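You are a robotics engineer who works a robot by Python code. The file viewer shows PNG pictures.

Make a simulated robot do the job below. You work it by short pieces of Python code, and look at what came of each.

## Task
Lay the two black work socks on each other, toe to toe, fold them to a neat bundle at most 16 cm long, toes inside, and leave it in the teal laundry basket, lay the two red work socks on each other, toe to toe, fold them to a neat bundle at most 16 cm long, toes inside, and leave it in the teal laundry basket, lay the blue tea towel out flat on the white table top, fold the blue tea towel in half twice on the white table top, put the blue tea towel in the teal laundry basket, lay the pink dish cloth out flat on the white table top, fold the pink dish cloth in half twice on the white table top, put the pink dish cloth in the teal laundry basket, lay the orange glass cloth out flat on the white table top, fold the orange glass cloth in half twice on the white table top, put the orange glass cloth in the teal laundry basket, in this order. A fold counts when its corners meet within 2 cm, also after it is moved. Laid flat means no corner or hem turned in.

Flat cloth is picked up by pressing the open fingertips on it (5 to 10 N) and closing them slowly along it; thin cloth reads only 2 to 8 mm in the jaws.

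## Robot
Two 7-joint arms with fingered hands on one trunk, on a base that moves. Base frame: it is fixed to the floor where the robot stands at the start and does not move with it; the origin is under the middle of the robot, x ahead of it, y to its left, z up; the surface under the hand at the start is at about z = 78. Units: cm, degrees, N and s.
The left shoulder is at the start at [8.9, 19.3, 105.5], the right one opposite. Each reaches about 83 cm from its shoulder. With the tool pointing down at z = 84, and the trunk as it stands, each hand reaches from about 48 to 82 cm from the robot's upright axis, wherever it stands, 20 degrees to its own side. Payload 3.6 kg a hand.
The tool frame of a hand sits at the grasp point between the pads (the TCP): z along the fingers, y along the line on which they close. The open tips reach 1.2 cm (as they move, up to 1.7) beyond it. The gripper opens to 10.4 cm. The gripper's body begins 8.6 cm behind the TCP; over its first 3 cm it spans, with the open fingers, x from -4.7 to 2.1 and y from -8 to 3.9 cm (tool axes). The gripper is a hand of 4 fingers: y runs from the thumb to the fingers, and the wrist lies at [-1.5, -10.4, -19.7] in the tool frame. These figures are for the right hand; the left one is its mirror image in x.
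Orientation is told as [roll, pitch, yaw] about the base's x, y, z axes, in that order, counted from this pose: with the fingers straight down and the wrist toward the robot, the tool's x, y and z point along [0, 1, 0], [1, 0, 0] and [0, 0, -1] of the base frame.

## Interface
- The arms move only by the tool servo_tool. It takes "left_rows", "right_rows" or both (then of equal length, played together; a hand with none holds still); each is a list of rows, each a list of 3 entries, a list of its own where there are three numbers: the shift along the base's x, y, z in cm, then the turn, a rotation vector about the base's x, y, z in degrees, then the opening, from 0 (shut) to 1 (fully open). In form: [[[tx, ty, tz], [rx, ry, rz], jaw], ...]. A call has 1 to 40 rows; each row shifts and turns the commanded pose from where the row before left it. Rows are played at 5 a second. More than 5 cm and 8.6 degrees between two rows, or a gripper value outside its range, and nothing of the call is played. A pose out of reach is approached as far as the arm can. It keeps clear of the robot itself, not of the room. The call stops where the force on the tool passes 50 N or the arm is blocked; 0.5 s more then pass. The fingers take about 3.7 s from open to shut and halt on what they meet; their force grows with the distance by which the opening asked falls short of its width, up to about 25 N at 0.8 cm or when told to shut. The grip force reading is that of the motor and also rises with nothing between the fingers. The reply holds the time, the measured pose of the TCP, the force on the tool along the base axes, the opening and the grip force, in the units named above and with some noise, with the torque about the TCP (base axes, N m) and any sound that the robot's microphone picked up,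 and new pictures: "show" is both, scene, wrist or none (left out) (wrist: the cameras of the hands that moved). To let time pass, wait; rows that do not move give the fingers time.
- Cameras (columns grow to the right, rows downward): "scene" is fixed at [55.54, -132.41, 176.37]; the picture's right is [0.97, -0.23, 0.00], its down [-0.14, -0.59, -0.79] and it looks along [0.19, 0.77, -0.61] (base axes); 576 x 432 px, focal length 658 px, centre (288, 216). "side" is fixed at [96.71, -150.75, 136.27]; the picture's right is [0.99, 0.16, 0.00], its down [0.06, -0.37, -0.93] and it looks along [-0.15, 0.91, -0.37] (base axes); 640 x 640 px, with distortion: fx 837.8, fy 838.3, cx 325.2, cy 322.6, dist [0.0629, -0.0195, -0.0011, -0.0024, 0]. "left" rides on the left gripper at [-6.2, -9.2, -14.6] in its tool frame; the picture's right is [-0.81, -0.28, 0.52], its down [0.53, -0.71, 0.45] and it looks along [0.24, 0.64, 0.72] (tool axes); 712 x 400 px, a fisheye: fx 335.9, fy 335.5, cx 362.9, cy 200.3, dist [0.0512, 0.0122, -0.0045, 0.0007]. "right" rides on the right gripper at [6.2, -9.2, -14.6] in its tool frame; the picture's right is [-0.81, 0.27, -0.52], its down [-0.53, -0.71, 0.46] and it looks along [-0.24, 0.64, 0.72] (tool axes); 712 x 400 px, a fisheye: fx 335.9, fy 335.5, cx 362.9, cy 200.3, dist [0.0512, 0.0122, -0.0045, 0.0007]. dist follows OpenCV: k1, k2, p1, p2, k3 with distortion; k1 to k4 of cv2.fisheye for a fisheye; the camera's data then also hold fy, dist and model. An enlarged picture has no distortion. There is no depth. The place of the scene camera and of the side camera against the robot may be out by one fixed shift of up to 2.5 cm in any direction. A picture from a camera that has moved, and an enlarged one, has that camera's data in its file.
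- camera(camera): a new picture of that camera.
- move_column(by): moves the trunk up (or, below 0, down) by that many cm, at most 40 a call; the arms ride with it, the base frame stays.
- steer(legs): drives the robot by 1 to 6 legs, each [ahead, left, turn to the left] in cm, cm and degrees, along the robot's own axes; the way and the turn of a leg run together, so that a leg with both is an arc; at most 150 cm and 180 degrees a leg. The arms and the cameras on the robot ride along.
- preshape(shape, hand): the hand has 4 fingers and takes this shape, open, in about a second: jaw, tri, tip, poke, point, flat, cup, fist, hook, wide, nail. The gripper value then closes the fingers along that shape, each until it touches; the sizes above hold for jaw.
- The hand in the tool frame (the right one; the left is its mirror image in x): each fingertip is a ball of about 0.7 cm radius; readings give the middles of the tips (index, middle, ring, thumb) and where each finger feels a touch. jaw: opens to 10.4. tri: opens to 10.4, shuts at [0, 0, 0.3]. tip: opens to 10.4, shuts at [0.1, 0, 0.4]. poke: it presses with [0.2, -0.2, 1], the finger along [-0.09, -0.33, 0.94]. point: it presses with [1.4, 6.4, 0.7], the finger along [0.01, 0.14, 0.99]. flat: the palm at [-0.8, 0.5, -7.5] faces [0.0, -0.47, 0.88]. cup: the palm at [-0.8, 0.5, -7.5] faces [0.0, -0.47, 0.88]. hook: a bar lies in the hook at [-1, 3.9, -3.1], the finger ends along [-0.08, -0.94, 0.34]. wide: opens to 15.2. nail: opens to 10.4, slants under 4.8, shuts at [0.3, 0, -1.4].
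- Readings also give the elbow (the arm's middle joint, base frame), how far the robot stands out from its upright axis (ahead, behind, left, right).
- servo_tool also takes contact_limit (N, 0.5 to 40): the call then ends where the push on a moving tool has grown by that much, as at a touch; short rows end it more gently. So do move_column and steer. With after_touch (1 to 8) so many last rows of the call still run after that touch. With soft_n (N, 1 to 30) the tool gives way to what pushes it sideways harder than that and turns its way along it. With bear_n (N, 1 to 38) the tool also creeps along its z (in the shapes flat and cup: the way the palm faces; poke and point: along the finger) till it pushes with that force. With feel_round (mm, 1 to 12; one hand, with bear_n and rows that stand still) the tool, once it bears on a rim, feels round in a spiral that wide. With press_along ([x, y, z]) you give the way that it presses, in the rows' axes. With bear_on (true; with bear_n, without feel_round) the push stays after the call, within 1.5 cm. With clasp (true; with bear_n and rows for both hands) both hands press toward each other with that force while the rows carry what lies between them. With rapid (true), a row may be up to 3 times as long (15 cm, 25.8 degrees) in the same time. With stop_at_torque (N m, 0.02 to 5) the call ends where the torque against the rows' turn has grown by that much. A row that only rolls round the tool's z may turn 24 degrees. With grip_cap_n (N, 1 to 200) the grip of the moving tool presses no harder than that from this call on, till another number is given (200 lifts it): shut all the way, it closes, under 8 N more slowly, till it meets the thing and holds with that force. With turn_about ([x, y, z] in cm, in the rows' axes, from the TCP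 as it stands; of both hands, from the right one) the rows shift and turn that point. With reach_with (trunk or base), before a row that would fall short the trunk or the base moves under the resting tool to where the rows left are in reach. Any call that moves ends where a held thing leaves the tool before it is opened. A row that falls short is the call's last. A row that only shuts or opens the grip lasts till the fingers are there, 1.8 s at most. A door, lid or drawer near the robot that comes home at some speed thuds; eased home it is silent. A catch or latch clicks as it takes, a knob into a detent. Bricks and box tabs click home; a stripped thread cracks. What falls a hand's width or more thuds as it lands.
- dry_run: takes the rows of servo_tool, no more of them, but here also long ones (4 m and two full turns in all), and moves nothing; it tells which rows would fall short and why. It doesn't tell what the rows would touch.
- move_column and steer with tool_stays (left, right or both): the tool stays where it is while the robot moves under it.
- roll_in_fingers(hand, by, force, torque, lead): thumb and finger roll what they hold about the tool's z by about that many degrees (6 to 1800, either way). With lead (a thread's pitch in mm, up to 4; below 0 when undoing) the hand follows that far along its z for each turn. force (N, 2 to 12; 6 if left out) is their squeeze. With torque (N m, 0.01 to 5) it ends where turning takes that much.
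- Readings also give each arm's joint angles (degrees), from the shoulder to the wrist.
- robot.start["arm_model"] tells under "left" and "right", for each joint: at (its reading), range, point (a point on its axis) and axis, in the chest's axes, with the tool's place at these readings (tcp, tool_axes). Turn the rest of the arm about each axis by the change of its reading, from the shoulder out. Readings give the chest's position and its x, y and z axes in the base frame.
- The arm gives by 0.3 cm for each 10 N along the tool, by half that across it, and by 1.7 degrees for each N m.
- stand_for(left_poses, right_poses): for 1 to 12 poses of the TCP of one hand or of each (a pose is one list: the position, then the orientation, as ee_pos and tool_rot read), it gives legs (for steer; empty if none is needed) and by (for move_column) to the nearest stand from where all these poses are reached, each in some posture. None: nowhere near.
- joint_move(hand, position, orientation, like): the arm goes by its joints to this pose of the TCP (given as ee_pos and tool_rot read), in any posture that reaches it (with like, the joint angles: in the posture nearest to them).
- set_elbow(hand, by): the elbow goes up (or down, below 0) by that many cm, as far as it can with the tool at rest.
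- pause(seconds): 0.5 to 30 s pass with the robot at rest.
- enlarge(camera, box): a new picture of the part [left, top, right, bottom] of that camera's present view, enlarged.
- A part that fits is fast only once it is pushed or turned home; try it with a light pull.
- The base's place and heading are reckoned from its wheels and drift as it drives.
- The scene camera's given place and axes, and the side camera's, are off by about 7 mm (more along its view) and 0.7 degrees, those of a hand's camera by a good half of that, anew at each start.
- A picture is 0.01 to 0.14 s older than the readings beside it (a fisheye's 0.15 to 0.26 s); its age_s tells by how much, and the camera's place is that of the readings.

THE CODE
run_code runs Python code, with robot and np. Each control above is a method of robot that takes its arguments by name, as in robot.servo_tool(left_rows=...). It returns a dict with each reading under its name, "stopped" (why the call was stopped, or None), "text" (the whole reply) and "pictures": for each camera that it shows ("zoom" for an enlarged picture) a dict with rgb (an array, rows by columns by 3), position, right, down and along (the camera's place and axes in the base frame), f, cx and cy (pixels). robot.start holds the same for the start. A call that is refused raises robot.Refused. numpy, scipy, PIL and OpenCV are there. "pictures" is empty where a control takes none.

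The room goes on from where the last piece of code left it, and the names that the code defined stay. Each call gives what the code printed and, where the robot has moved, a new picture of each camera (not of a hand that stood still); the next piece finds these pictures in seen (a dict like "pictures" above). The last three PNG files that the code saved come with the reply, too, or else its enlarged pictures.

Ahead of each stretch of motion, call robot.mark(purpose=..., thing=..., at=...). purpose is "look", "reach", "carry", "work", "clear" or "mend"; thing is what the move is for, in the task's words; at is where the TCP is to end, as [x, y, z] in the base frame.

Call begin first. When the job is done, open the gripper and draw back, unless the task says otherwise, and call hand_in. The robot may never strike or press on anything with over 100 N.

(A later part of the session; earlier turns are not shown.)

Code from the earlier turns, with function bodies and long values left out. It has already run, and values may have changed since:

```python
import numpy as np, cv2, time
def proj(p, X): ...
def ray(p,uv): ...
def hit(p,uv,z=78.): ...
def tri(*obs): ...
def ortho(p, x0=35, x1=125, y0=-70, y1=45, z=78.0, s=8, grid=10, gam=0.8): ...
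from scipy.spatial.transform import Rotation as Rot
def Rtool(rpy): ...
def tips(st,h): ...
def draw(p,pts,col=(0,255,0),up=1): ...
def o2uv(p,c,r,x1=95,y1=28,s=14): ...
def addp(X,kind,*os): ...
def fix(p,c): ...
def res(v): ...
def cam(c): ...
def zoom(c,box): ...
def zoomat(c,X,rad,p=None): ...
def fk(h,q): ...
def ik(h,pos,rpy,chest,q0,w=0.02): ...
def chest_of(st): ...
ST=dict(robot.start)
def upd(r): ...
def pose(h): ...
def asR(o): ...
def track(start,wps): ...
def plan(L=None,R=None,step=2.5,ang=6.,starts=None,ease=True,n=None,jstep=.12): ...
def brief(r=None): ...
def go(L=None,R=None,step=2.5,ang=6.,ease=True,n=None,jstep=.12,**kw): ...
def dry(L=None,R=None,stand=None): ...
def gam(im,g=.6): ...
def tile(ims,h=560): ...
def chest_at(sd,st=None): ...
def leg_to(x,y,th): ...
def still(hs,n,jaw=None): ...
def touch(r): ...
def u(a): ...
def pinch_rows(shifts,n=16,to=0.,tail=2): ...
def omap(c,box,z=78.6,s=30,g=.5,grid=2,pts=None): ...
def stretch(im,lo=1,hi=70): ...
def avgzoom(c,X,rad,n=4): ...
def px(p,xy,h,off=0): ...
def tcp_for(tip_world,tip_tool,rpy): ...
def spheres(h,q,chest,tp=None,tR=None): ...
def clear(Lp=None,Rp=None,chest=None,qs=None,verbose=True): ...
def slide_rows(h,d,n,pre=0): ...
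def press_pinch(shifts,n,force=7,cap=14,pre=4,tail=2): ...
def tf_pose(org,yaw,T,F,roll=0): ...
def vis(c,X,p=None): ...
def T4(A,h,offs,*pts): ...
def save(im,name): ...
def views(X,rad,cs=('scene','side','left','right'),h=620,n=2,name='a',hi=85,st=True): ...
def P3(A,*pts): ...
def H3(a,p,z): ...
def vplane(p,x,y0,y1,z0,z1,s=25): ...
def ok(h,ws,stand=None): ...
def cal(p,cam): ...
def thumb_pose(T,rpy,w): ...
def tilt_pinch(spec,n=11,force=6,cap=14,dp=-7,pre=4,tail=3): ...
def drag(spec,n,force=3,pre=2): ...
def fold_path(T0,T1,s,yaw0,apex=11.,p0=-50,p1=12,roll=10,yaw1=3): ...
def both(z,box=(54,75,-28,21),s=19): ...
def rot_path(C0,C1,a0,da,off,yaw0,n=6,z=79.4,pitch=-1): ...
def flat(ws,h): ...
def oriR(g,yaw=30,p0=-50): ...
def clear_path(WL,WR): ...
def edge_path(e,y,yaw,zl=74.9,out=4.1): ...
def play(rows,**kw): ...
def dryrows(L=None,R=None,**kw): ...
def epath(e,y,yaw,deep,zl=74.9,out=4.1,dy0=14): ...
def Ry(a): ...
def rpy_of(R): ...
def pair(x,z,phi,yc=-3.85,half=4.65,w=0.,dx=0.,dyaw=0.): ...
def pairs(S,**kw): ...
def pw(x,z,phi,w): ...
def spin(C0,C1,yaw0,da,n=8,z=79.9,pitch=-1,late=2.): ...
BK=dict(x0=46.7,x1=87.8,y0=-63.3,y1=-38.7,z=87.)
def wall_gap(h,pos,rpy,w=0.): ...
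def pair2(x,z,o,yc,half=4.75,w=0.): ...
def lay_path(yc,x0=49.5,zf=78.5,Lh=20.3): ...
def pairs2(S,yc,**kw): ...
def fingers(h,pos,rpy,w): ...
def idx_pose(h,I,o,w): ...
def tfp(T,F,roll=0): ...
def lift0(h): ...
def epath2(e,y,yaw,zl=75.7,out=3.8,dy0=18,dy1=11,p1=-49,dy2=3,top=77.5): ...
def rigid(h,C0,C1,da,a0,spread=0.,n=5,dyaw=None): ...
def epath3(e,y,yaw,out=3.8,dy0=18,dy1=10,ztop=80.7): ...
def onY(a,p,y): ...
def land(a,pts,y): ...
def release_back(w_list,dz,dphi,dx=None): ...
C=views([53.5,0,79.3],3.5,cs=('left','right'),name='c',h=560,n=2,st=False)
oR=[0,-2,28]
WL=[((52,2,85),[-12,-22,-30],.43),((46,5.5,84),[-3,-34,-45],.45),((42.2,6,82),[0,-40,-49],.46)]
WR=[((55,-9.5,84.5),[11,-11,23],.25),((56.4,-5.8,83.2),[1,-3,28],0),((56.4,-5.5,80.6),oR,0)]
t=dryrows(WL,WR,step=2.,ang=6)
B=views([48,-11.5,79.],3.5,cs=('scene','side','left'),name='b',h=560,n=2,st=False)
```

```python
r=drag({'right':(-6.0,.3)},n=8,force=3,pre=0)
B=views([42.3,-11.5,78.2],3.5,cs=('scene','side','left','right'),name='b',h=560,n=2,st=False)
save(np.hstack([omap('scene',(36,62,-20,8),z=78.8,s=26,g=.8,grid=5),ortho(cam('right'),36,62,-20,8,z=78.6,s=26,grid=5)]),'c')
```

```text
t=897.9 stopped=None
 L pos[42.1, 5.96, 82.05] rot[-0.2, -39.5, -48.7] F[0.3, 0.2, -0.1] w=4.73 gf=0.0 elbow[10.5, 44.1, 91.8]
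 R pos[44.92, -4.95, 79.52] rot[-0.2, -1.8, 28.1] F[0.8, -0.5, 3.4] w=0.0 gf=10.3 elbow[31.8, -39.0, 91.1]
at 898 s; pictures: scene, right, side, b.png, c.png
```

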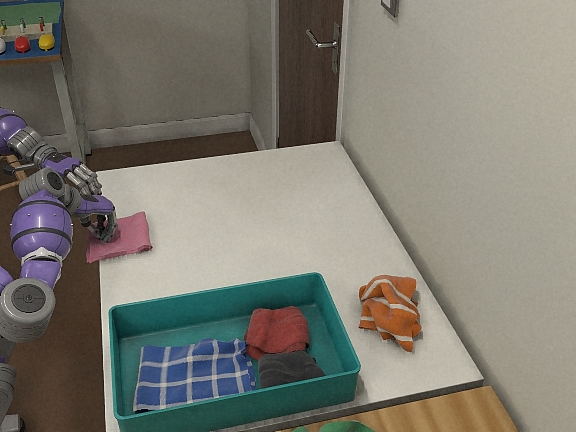

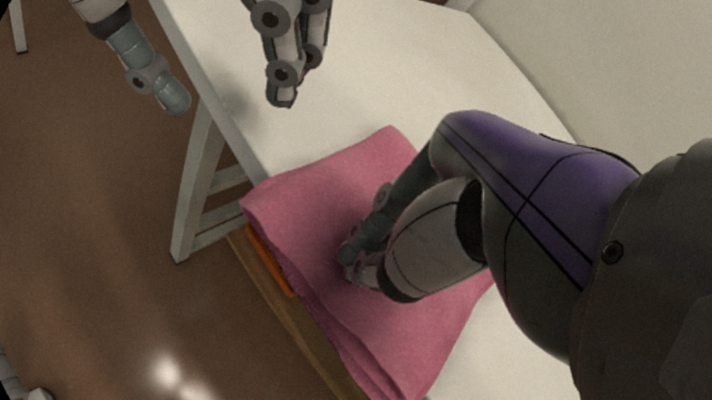

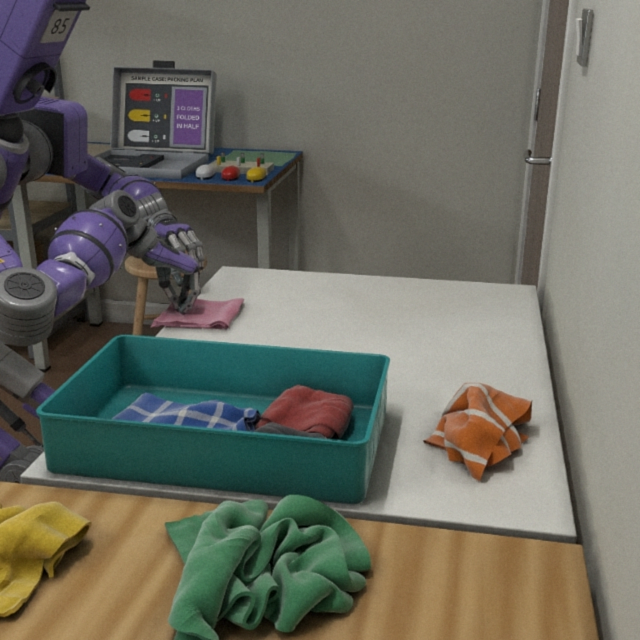

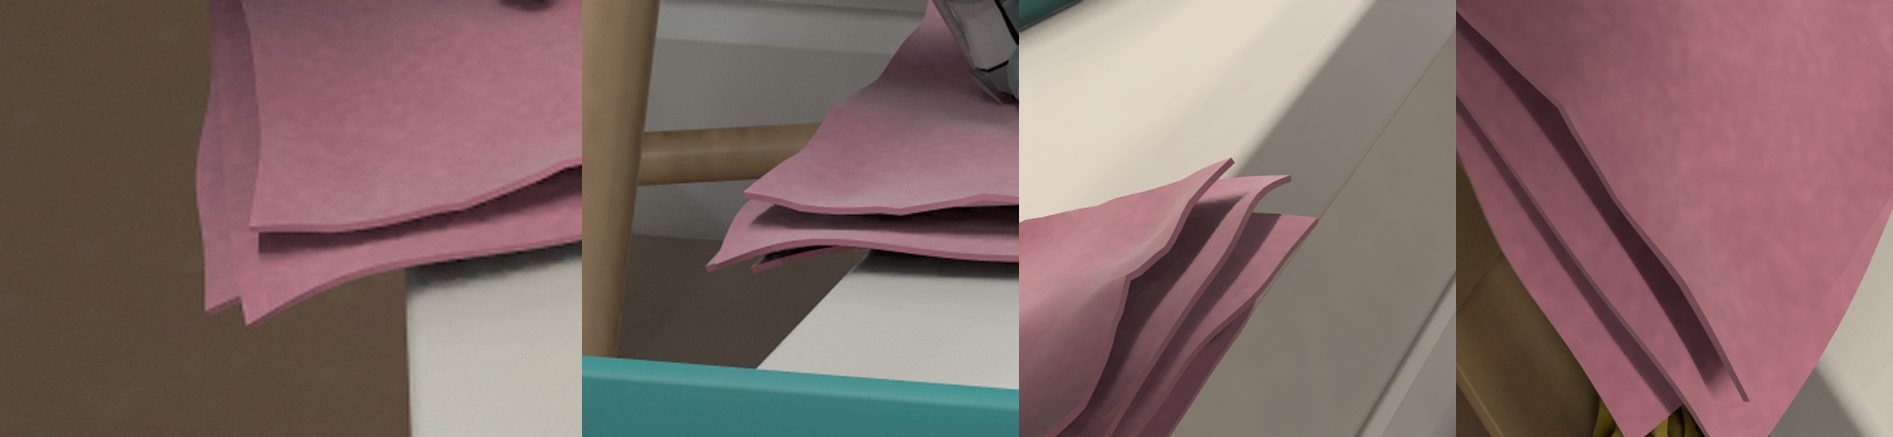

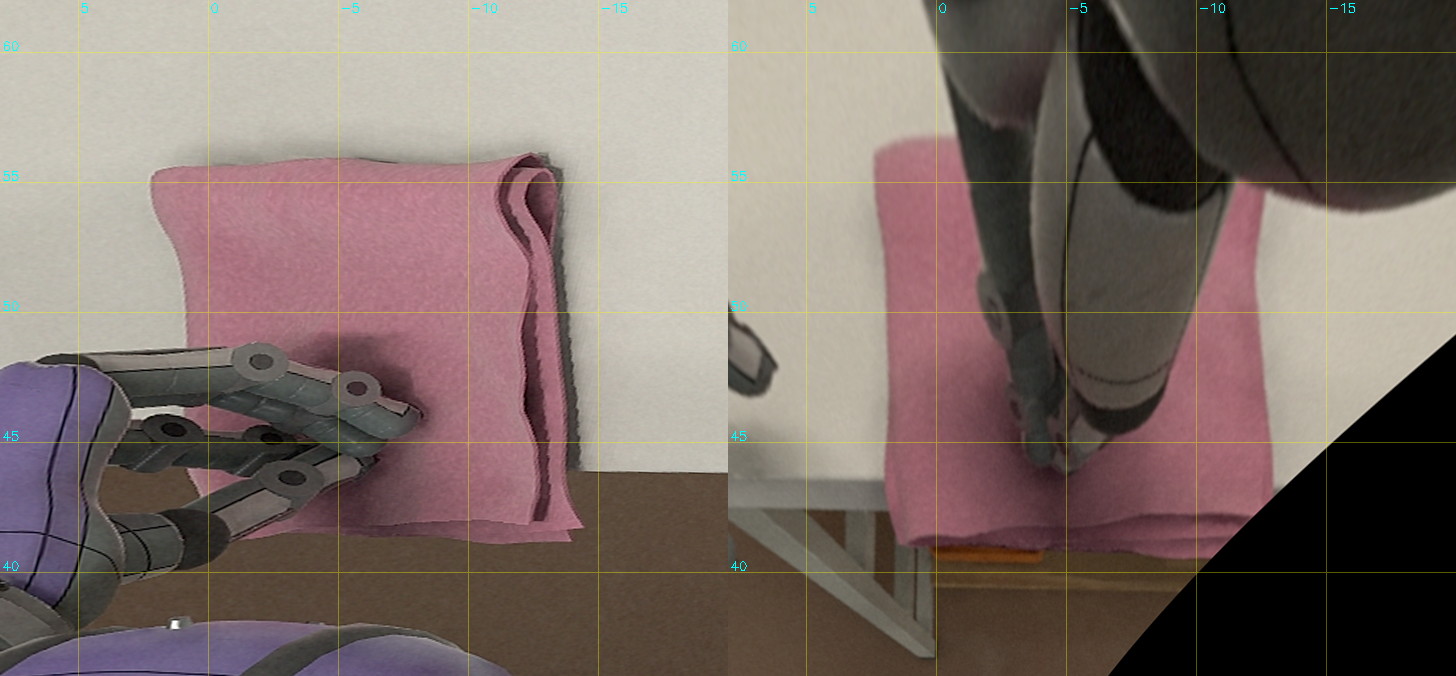

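```python
yc=-5.5; half=4.7
for out,dy0,dy1 in [(4.3,20,13),(4.3,23,16),(4.1,22,15)]:
    pl=epath3(43.95,yc+half,-31,out=out,dy0=dy0,dy1=dy1,ztop=81.2); pr=epath3(43.8,yc-half,31,out=out,dy0=dy0,dy1=dy1,ztop=81.2)
    for k,d in ((0,1.3),(1,1.0),(2,.4)):
        pl[k]=(pl[k][0]+[0,d,0],)+pl[k][1:]; pr[k]=(pr[k][0]+[0,-d,0],)+pr[k][1:]
    WL=[((42.1,5.9,82.05),[0,-39.6,-49],.46),((41.8,4,81.8),[0,-40,-50],.46)]+pl
    WR=[((45.2,-5.3,82.3),[0,-3,32],0),((45.,-10.5,83.6),[0,-20,48],.25)]+pr
    print(out,dy0,dryrows(WL,WR,step=1.6,ang=5.5)[:400]); clear_path(WL,WR)
```

```text
4.3 20 N=20 every row is in reach
(4.3, 'fingers', 'knuckle') (6.9, 'fingers', 'fingers') (3.9, 'fingers', 'fingers') (3.2, 'fingers', 'fingers') (2.3, 'fingers', 'fingers') (1.8, 'fingers', 'fingers') (2.4, 'fingers', 'fingers') (2.2, 'fingers', 'fingers') (2.4, 'fingers', 'fingers') (3.4, 'fingers', 'fingers') 
4.3 23 N=21 every row is in reach
(4.3, 'fingers', 'knuckle') (6.9, 'fingers', 'fingers') (2.9, 'fingers', 'fingers') (2.9, 'fingers', 'fingers') (2.8, 'fingers', 'fingers') (1.7, 'fingers', 'fingers') (2.2, 'fingers', 'fingers') (2.5, 'fingers', 'fingers') (2.1, 'fingers', 'fingers') (3.1, 'fingers', 'fingers') 
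4.1 22 N=21 every row is in reach
(4.3, 'fingers', 'knuckle') (6.9, 'fingers', 'fingers') (3.4, 'fingers', 'fingers') (3.0, 'fingers', 'fingers') (2.5, 'fingers', 'fingers') (2.1, 'fingers', 'fingers') (1.8, 'fingers', 'fingers') (2.9, 'fingers', 'fingers') (2.3, 'fingers', 'fingers') (2.7, 'fingers', 'fingers')
at 898 s; pictures: scene, side
```

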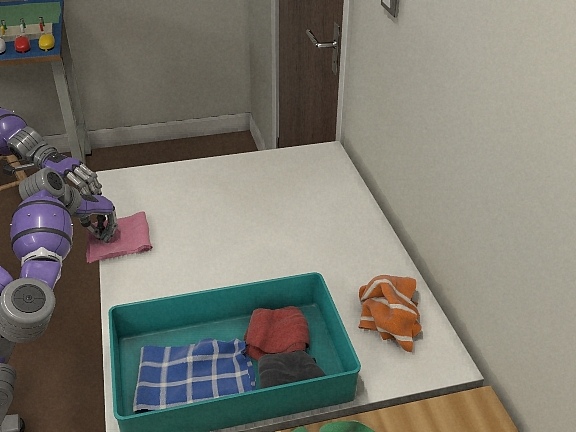

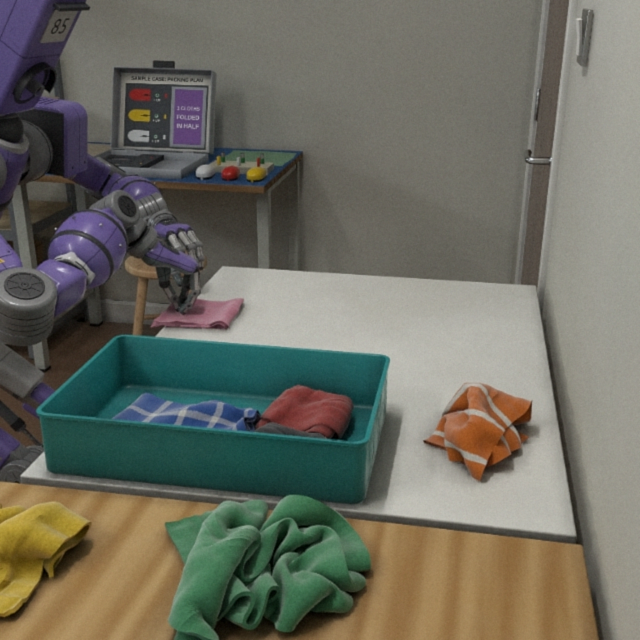

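```python
pl=epath3(43.95,yc+half,-31,out=4.3,dy0=20,dy1=13,ztop=81.2); pr=epath3(43.8,yc-half,31,out=4.3,dy0=20,dy1=13,ztop=81.2)
for k,d in ((0,1.3),(1,1.0),(2,.4)):
    pl[k]=(pl[k][0]+[0,d,0],)+pl[k][1:]; pr[k]=(pr[k][0]+[0,-d,0],)+pr[k][1:]
WL=[((42.1,5.9,82.05),[0,-39.6,-49],.46),((41.9,4.5,82),[0,-40,-50],.46),((41.5,2.2,81.7),[0,-40,-51],.46)]+pl
WR=[((45.2,-5.3,82.3),[0,-3,32],0),((45.,-10.,84),[0,-18,47],.22),thumb_pose((40.3,-12.6,81.0),[0,-34,51],4.0)]+pr
t=dryrows(WL,WR,step=1.6,ang=5.5); print(t)
if 'every' in t:
    robot.mark(purpose='reach',thing='pink dish cloth',at=[44.1,-9.4,79.7])
    r=go(WL[:5],WR[:5],step=1.6,ang=5.5)
    if not r['stopped']: r=go(WL[5:],WR[5:],step=1.3,ang=5,contact_limit=8); touch(r)
    A=views([42.3,-11,78.5],3.8,cs=('scene','side','left'),name='a',h=560,n=2,st=False)
    B=views([42.5,-.5,78.5],3.8,cs=('left','right'),name='b',h=560,n=2,st=False)
```

```text
N=21 every row is in reach
t=901.3 stopped=None
 L pos[41.55, -0.95, 78.5] rot[-0.1, -48.3, -44.1] F[0.2, 0.2, -0.2] w=6.16 gf=0.0 elbow[6.3, 35.2, 81.0]
 R pos[41.46, -10.05, 78.4] rot[0.4, -47.9, 43.5] F[-2.1, -1.9, 1.4] w=5.94 gf=0.3 elbow[6.9, -46.9, 86.0]
t=905.2 stopped=None
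 L pos[44.32, -1.64, 79.71] rot[0.3, -51.5, -31.1] F[0.4, 0.0, -0.4] w=4.54 gf=2.5 elbow[2.4, 25.6, 76.6]
 R pos[44.1, -9.34, 79.73] rot[0.0, -52.2, 31.4] F[-2.8, -1.4, 1.8] w=4.52 gf=5.8 elbow[4.3, -40.8, 80.6]
   left_fingertips: [[-0.6, 2.94, 0.38], [1.14, 2.99, 0.42], [2.66, 2.73, -0.03], [0.01, -3.12, 0.37]]
   right_fingertips: [[0.54, 2.95, 0.42], [-1.18, 2.93, 0.36], [-2.76, 2.8, 0.01], [-0.02, -3.04, 0.28]]
at 905 s; pictures: scene, right, left, side, a.png, b.png
```

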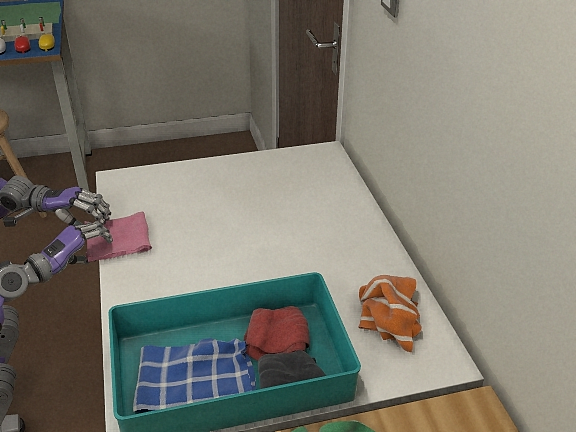

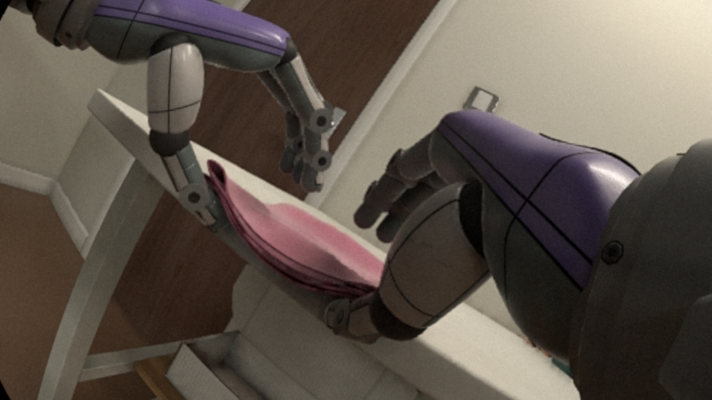

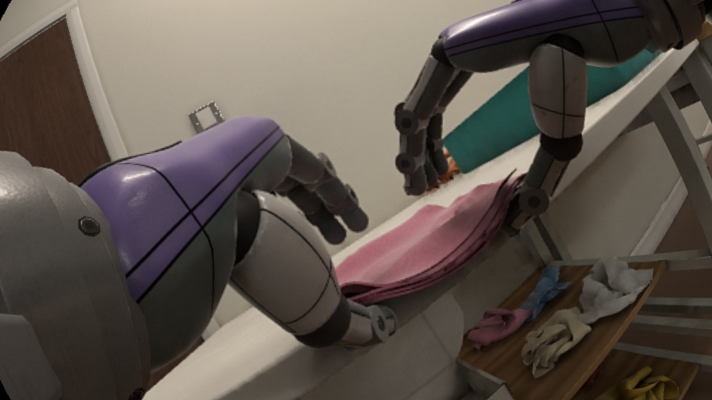

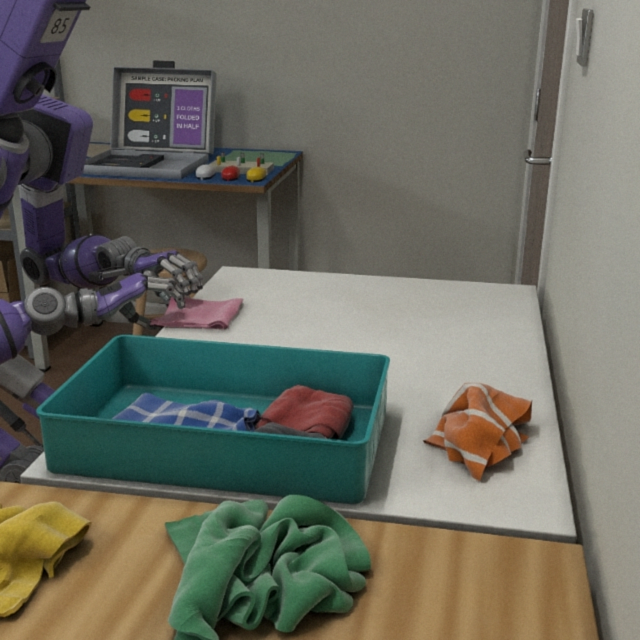

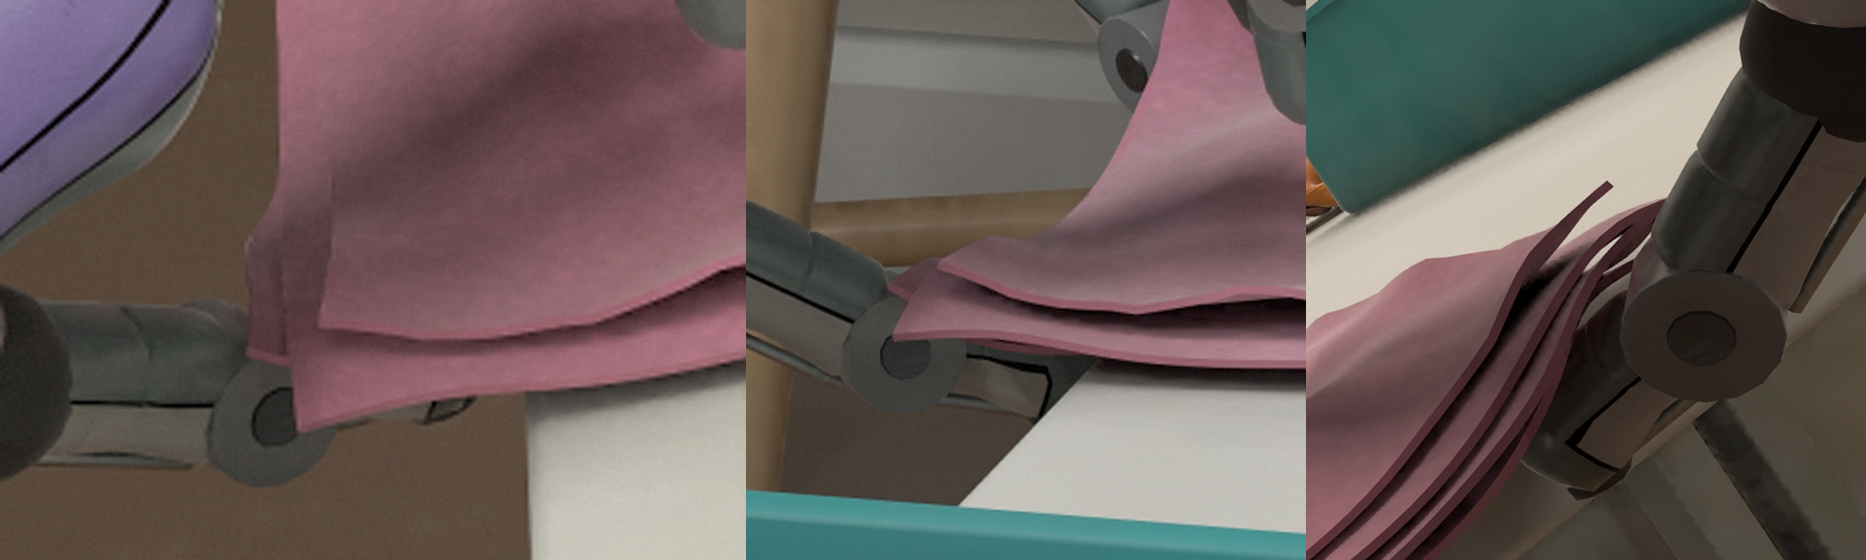

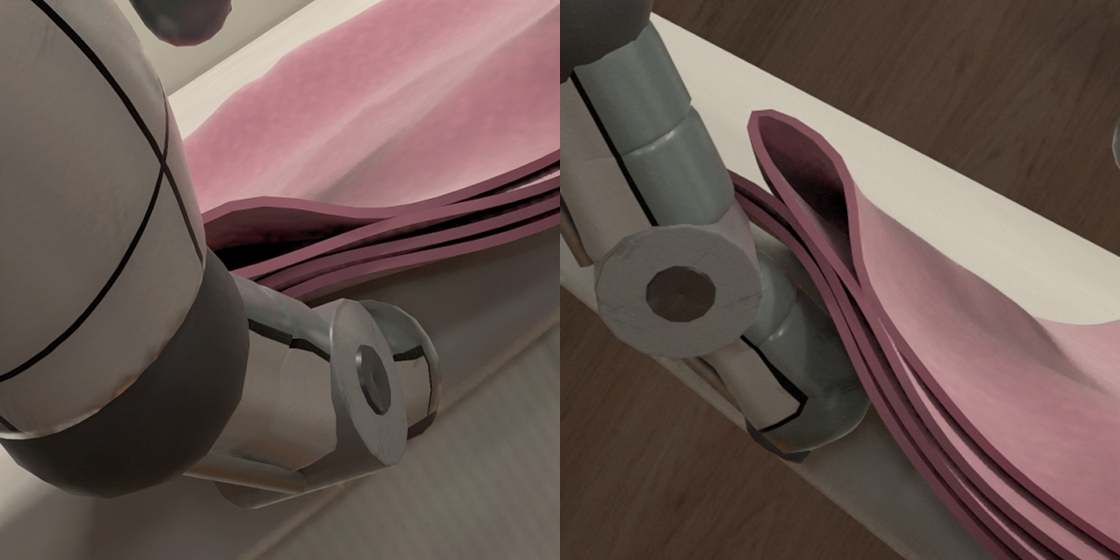

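```python
WL=[thumb_pose((42.95,yc+half,78.0),[0,-51,-31],2.4),thumb_pose((43.0,yc+half,78.5),[0,-50,-31],0)]
WR=[thumb_pose((42.82,yc-half,78.0),[0,-51,31],2.4),thumb_pose((42.87,yc-half,78.5),[0,-50,31],0)]
rows=plan(WL,WR,jstep=.05,ease=False)
for h in rows: rows[h]+= [[[0,0,0],[0,0,0],0.]]*3
r=play(rows,grip_cap_n=12); brief(); touch(r)
A=views([42.8,-11,79.3],3.8,cs=('scene','side','left'),name='a',h=560,n=2,st=False)
B=views([42.9,-.5,79.3],3.8,cs=('left','right'),name='b',h=560,n=2,st=False)
for S1 in ([(45,81.5,11),(48.5,88,28),(51,96,36),(55,103,38)],[(45.5,81.5,13),(50,87,28),(54,95,34),(58,103,36)]):
    PL,PR=pairs(S1,yc=yc,half=half); print(S1,dryrows(PL,PR,step=2.2,ang=5)[:330])
```

```text
t=908.1 stopped=None
 L pos[43.16, -0.99, 79.37] rot[-0.5, -50.3, -30.5] F[0.8, -1.0, 1.5] w=0.0 gf=12.0 elbow[1.3, 26.4, 77.2]
 R pos[43.09, -10.0, 79.39] rot[-0.2, -50.4, 31.2] F[-2.4, -0.1, 4.9] w=0.0 gf=12.0 elbow[3.4, -41.5, 81.3]
   left_fingertips: [[-0.62, 0.6, 0.55], [1.04, 0.42, 0.55], [2.73, -0.08, 0.16], [-0.05, -1.13, 0.41]]
   right_fingertips: [[0.57, 0.64, 0.53], [-1.05, 0.46, 0.56], [-2.8, 0.08, 0.03], [0.05, -1.04, 0.37]]
[(45, 81.5, 11), (48.5, 88, 28), (51, 96, 36), (55, 103, 38)] N=15 every row is in reach
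[(45.5, 81.5, 13), (50, 87, 28), (54, 95, 34), (58, 103, 36)] N=16 every row is in reach
at 908 s; pictures: scene, right, left, side, a.png, b.png
```

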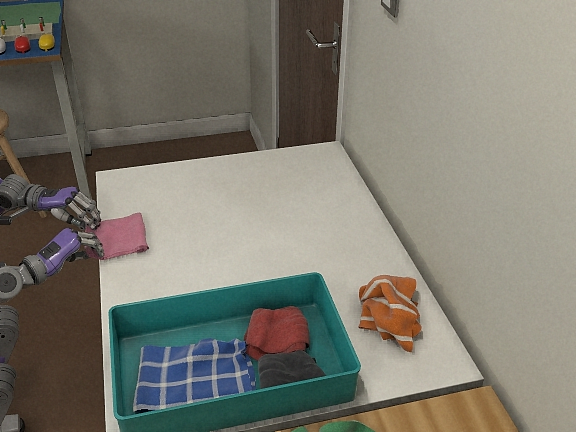

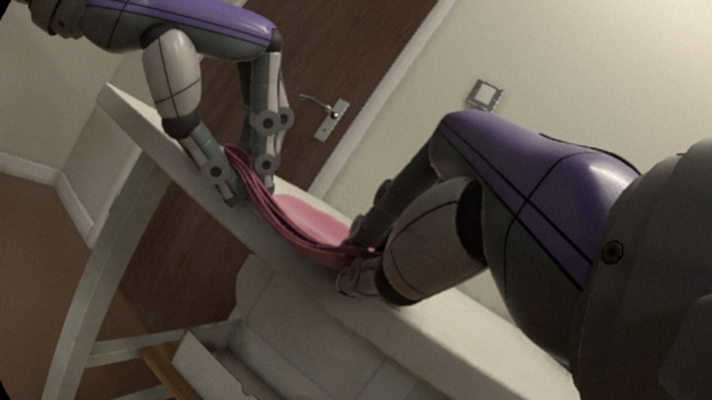

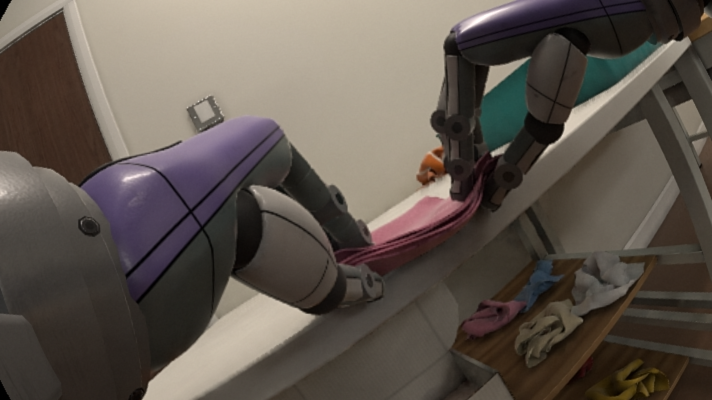

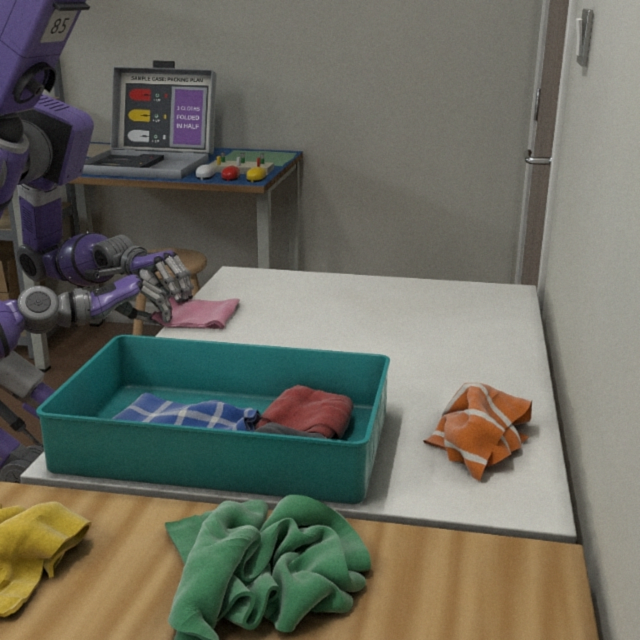

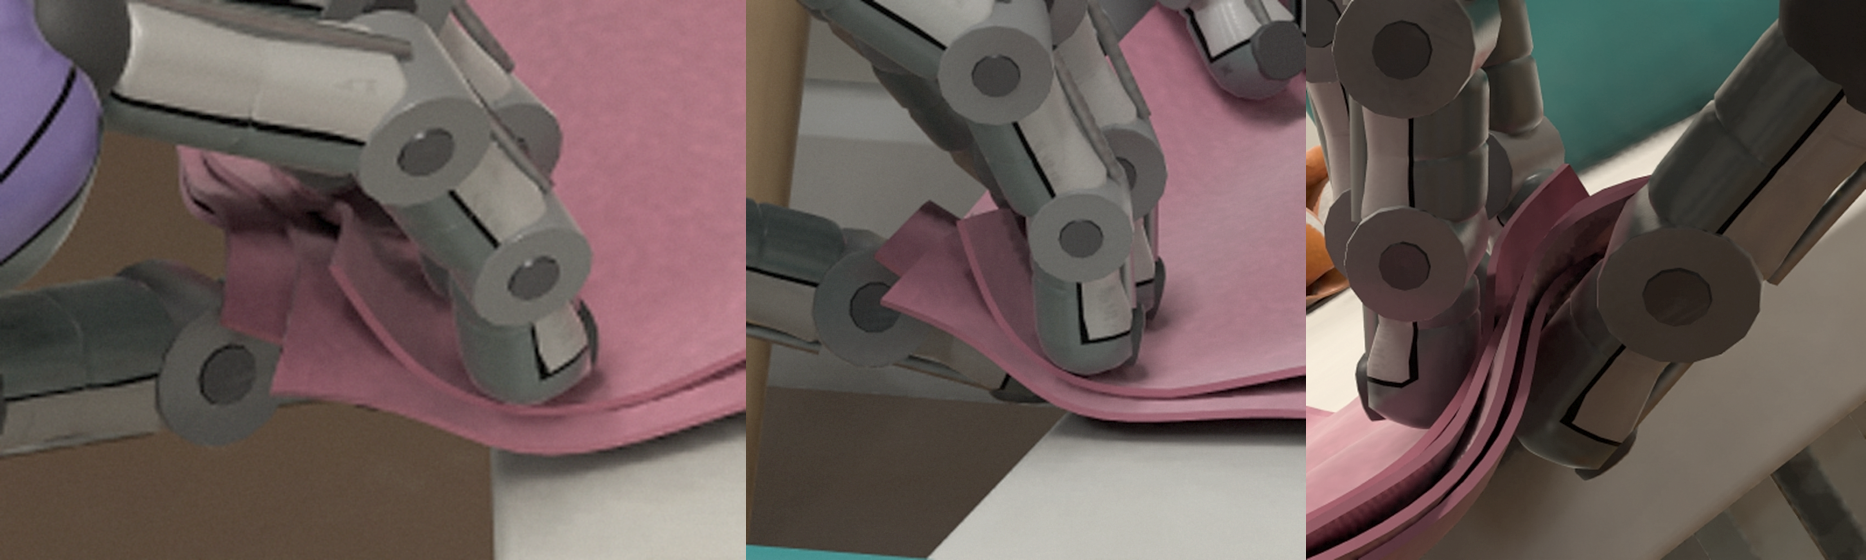

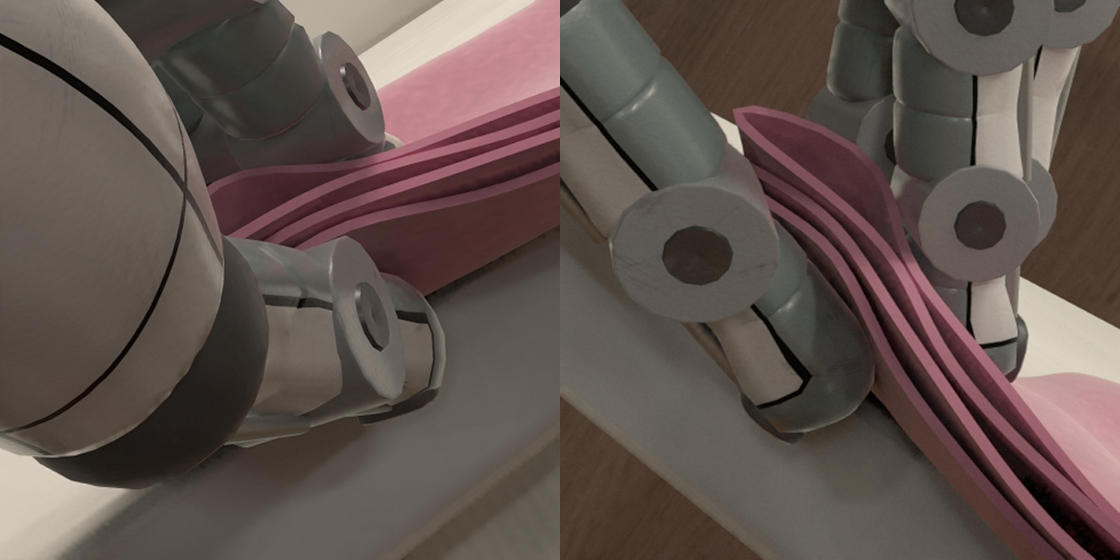

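```python
robot.mark(purpose='carry',thing='pink dish cloth',at=[56,-57,82.5])
PL,PR=pairs([(45,81.5,11),(48.5,88,28),(52,96,36),(58,103,38)],yc=yc,half=half)
r=go(PL,PR,step=2.2,ang=5); touch(r)
A=views([58,-6,96],10,cs=('scene','side'),name='a',h=700,n=1,st=False)
def rel_from(Pl,Pr,w_list,dz,dphi,dx,dyaw=0):
    out=[]; Rz=Rot.from_euler('z',dyaw,degrees=True).as_matrix()
    for h,P in (('left',Pl),('right',Pr)):
        p=np.array(P[0]); R0=asR(P[1]); m=1 if h=='right' else -1; I=p+R0@np.array([.6*m,.45,.4]); ws=[]
        for w,z,f,d in zip(w_list,dz,dphi,dx): ws.append(idx_pose(h,I+Rz@np.array([d,0,z]),rpy_of(Rz@Ry(f)@Rz.T@R0),w))
        out.append(ws)
    return out
for x,phi in [(55,40),(55.5,36),(56.5,36),(56.5,32),(57.5,30),(54.5,44)]:
    Pl,Pr=pair(x,82.0,phi,yc=-52.4,half=4.7,dyaw=-7)
    WL,WR=rel_from(Pl,Pr,[1.5,3.2,4.6],[.4,.9,1.8],[3,8,13],[-.1,-.2,-.3],-7)
    print(x,phi,np.round(Pr[1]),[wall_gap('left',w[0],w[1],w[2]*10.45) for w in [Pl]+WL][::1],[wall_gap('right',w[0],w[1],w[2]*10.45) for w in [Pr]+WR])
```

```text
t=912.0 stopped=None
 L pos[58.68, -0.93, 103.36] rot[-19.1, -15.4, -20.3] F[0.2, -1.4, -0.4] w=0.0 gf=12.0 elbow[37.4, 22.0, 93.0]
 R pos[58.65, -10.07, 103.36] rot[19.0, -15.0, 20.2] F[0.0, 0.8, 0.2] w=0.0 gf=11.7 elbow[35.0, -38.9, 97.9]
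   left_fingertips: [[-0.62, 0.6, 0.55], [1.08, 0.45, 0.46], [2.73, -0.08, 0.16], [-0.05, -1.13, 0.41]]
   right_fingertips: [[0.57, 0.64, 0.53], [-1.05, 0.46, 0.56], [-2.8, 0.08, 0.03], [-0.05, -0.97, 0.36]]
55 40 [ 20. -13.  13.] [(1.2, 'palm', 'y1'), (1.3, 'palm', 'y1'), (1.8, 'palm', 'y1'), (2.4, 'thumbbase', 'x0')] [(0.4, 'palm', 'y0'), (0.6, 'ringknuckle', 'y0'), (0.2, 'thumbbase', 'x0'), (0.6, 'thumbip', 'x0')]
55.5 36 [ 18. -17.  13.] [(1.0, 'palm', 'y1'), (1.1, 'palm', 'y1'), (1.6, 'palm', 'y1'), (2.2, 'thumbbase', 'y1')] [(0.2, 'palm', 'y0'), (0.5, 'palm', 'y0'), (0.1, 'thumbbase', 'x0'), (0.6, 'thumbbase', 'x0')]
56.5 36 [ 18. -17.  13.] [(1.0, 'palm', 'y1'), (1.1, 'palm', 'y1'), (1.6, 'palm', 'y1'), (2.2, 'thumbbase', 'y1')] [(0.2, 'palm', 'y0'), (0.5, 'palm', 'y0'), (0.7, 'thumbbase', 'y0'), (1.2, 'thumbbase', 'x0')]
56.5 32 [ 17. -21.  14.] [(0.8, 'palm', 'y1'), (0.8, 'palm', 'y1'), (1.3, 'palm', 'y1'), (2.0, 'thumbbase', 'y1')] [(0.0, 'palm', 'y0'), (0.3, 'palm', 'y0'), (0.7, 'thumbbase', 'x0'), (0.7, 'thumbbase', 'x0')]
57.5 30 [ 16. -23.  14.] [(0.6, 'palm', 'y1'), (0.7, 'palm', 'y1'), (1.2, 'palm', 'y1'), (1.9, 'thumbbase', 'y1')] [(-0.1, 'palm', 'y0'), (0.1, 'palm', 'y0'), (0.6, 'thumbbase', 'y0'), (0.9, 'thumbbase', 'y0')]
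54.5 44 [ 21. -10.  13.] [(1.3, 'palm', 'y1'), (1.5, 'palm', 'y1'), (2.0, 'palm', 'y1'), (2.1, 'thumbip', 'x0')] [(0.4, 'ringknuckle', 'y0'), (0.4, 'ringknuckle', 'y0'), (0.3, 'thumbbase', 'x0'), (0.3, 'thumbip', 'x0')]
at 912 s; pictures: scene, right, left, side, a.png
```

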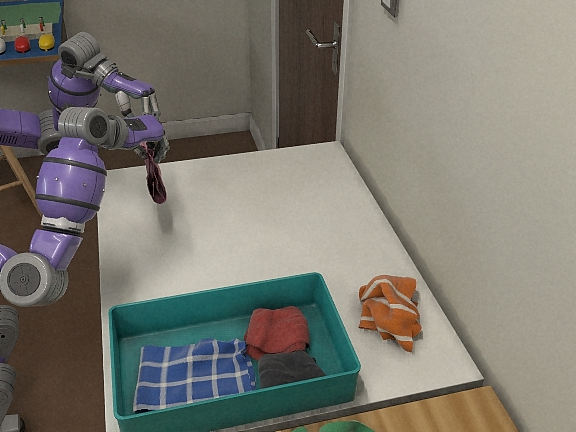

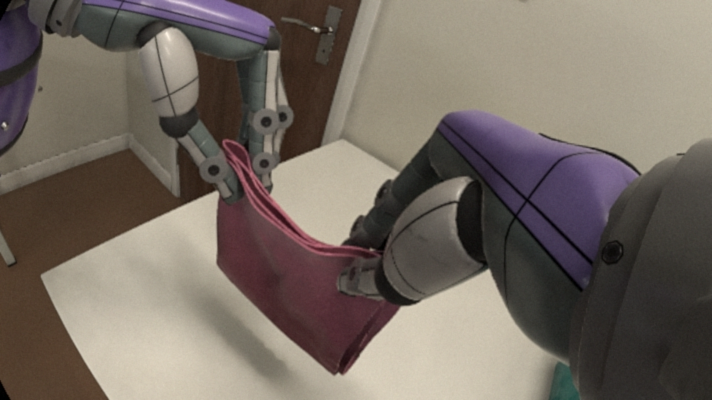

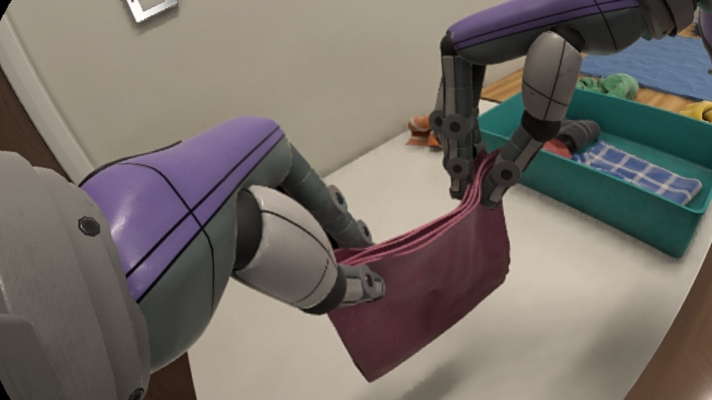

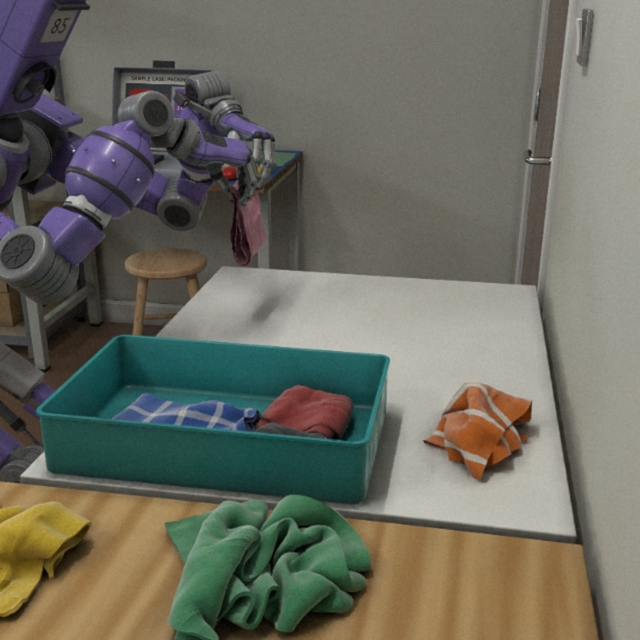

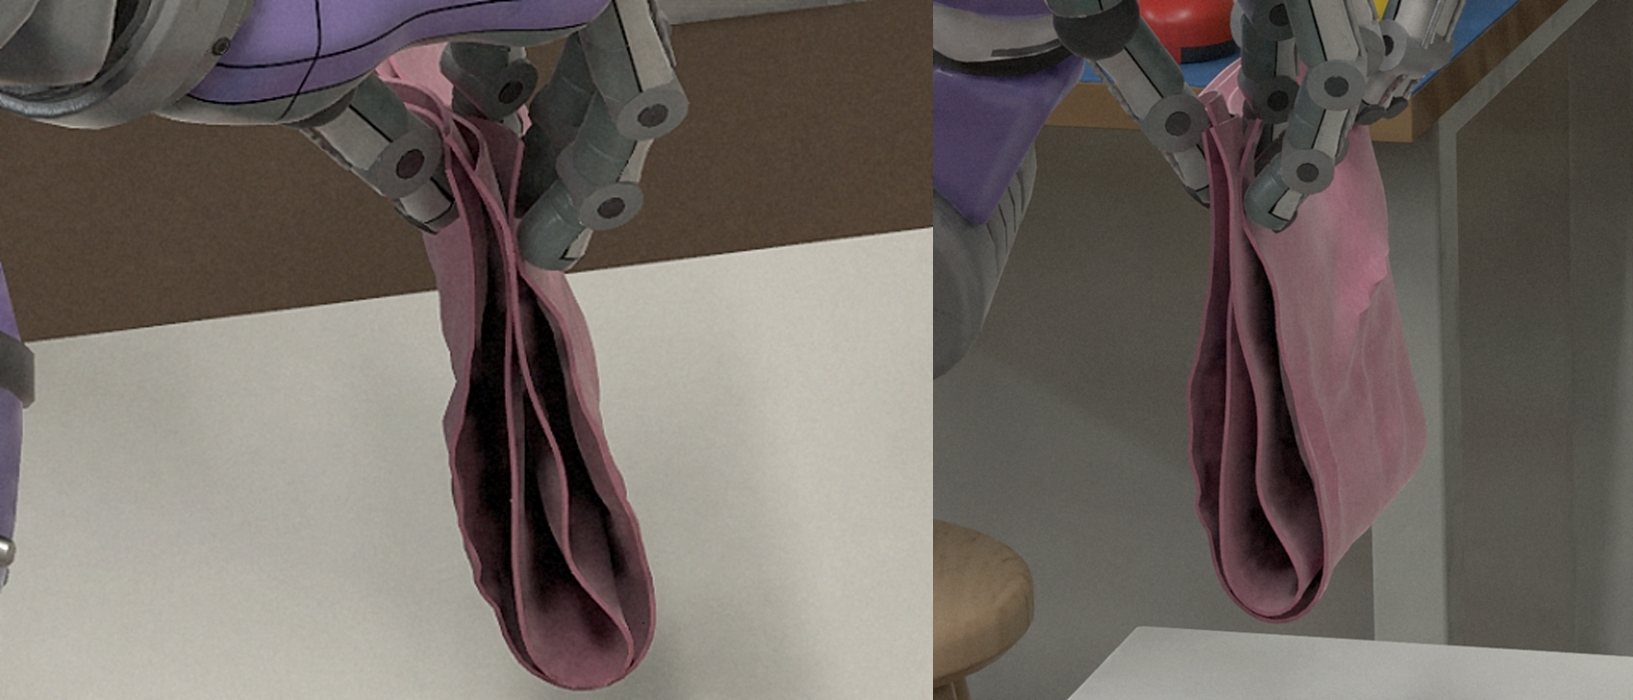

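```python
def pair3(x,z,o,y0,half=4.7,dyaw=0.,xr=56.):
    """thumb centres on a line through (xr,y0) with heading dyaw; o=[roll,pitch,yaw] of the right hand"""
    Rz=Rot.from_euler('z',dyaw,degrees=True).as_matrix(); out=[]
    for s in (1,-1):
        out.append(thumb_pose(np.array([xr,y0,z])+Rz@np.array([x-xr,s*half,0]),[-s*o[0],o[1],-s*o[2]+dyaw],0.))
    return out
def pairs3(S,**kw):
    P=[pair3(*s,**kw) for s in S]; return [p[0] for p in P],[p[1] for p in P]
for x,o in [(56.5,[9,-20,20]),(57,[8,-24,19]),(56,[9,-16,20]),(55.5,[10,-12,20])]:
    Pl,Pr=pair3(x,82.0,o,-51.7,dyaw=-6)
    WL,WR=rel_from(Pl,Pr,[1.5,3.2,4.6],[.4,1.0,2.2],[3,8,14],[-.1,-.1,0],-6)
    print(x,o,[wall_gap('left',w[0],w[1],w[2]*10.45) for w in [Pl]+WL],[wall_gap('right',w[0],w[1],w[2]*10.45) for w in [Pr]+WR])
    a,b=pair3(x,82,o,-5.5); clear(a[:2],b[:2])
S=[(66,103,[14,-12,20]),(68,93,[11,-12,20]),(65,89.5,[10,-14,20]),(61,85.5,[9,-17,20]),(57.5,82.6,[9,-20,20]),(56.3,82,[9,-20,20])]
PL,PR=pairs3(S,y0=-51.7,dyaw=-6)
for st in [(2,-43,-6),(3,-38,-10),(0.5,-46,0)]: print(st,dry(PL,PR,stand=st).split('\n')[0][:250])
print(leg_to(2,-43,-6))
```

```text
56.5 [9, -20, 20] [(1.7, 'palm', 'y1'), (1.7, 'palm', 'y1'), (2.3, 'palm', 'y1'), (2.7, 'thumbbase', 'y1')] [(1.3, 'palm', 'y0'), (1.3, 'thumbbase', 'x0'), (0.8, 'thumbbase', 'x0'), (1.6, 'thumbbase', 'x0')]
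gap (4.2, 'fingers', 'fingers') lowest (73.9, 'left', 'elbow') err 0.0 0.0
57 [8, -24, 19] [(1.2, 'flange', 'y1'), (1.4, 'palm', 'y1'), (2.0, 'palm', 'y1'), (2.6, 'thumbbase', 'y1')] [(1.0, 'palm', 'y0'), (1.2, 'palm', 'y0'), (0.8, 'thumbbase', 'x0'), (1.3, 'thumbbase', 'x0')]
gap (4.5, 'fingers', 'fingers') lowest (73.3, 'left', 'elbow') err 0.0 0.0
56 [9, -16, 20] [(2.1, 'palm', 'y1'), (2.2, 'palm', 'y1'), (2.4, 'thumbbase', 'x0'), (3.1, 'thumbbase', 'y1')] [(1.7, 'palm', 'y0'), (1.2, 'thumbbase', 'x0'), (0.9, 'thumbbase', 'x0'), (1.9, 'thumbbase', 'x0')]
gap (3.4, 'fingers', 'fingers') lowest (74.3, 'left', 'elbow') err 0.0 0.0
55.5 [10, -12, 20] [(2.3, 'palm', 'y1'), (2.5, 'palm', 'y1'), (2.5, 'thumbbase', 'x0'), (3.1, 'thumbip', 'x0')] [(1.9, 'palm', 'y0'), (1.2, 'thumbbase', 'x0'), (1.0, 'thumbbase', 'x0'), (1.6, 'thumbip', 'x0')]
gap (3.3, 'fingers', 'fingers') lowest (75.0, 'left', 'elbow') err 0.0 0.0
(2, -43, -6) every row is in reach
(3, -38, -10) every row is in reach
(0.5, -46, 0) every row is in reach
[3.58, -39.79, -5.9]
at 912 s; pictures: scene, side
```

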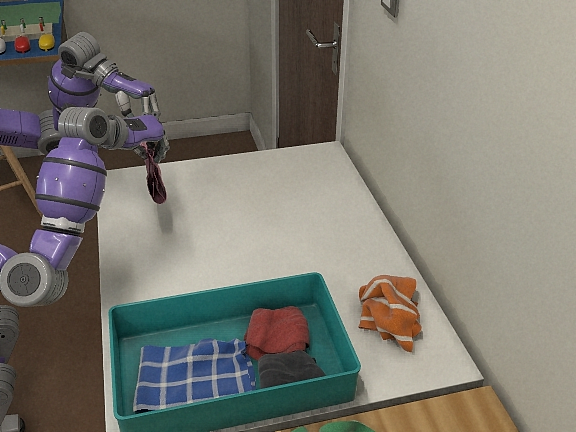

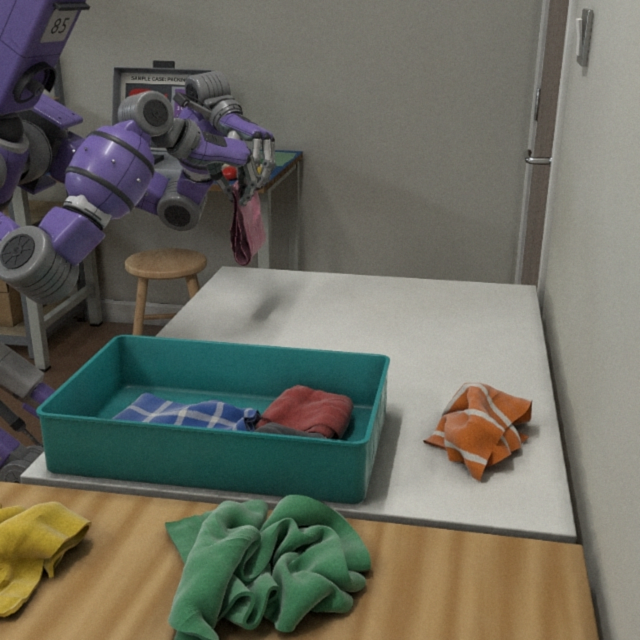

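```python
lg=leg_to(1.5,-42,-6); r=upd(robot.steer(legs=[lg])); print(r['text'][:300]); brief(); print(ST['robot x, y, heading'])
save(np.hstack([ortho(cam(c),42,92,-70,-32,z=87,s=16,grid=5) for c in ('left','right')]),'a')
save(np.hstack([ortho(cam(c),42,80,-70,-32,z=80,s=20,grid=5) for c in ('left','right')]),'b')
```

```text
time_s: 916.1
left_ee_pos: [59.44, -45.88, 103.29]
left_tool_rot: [-19.0, -15.5, -26.7]
left_ft_force: [0.1, -2.0, -0.4]
left_ft_torque: [-0.02, 0.01, -0.01]
left_grip_width: 0.0
left_finger_force: 12.1
left_shape: jaw
left_fingertips: [[-0.62, 0.6, 0.55], [1.08, 0.45, 0.46], [2.73, -0.08, 0.16], [-
t=916.1 stopped=None
 L pos[59.44, -45.88, 103.29] rot[-19.0, -15.5, -26.7] F[0.1, -2.0, -0.4] w=0.0 gf=12.1 elbow[40.8, -20.6, 92.9]
 R pos[58.38, -54.96, 103.3] rot[19.1, -15.1, 13.7] F[-0.4, 0.8, 0.2] w=0.0 gf=12.4 elbow[31.6, -80.9, 97.8]
[1.24, -41.98, -6.7]
at 916 s; pictures: scene, right, left, side, a.png, b.png
```

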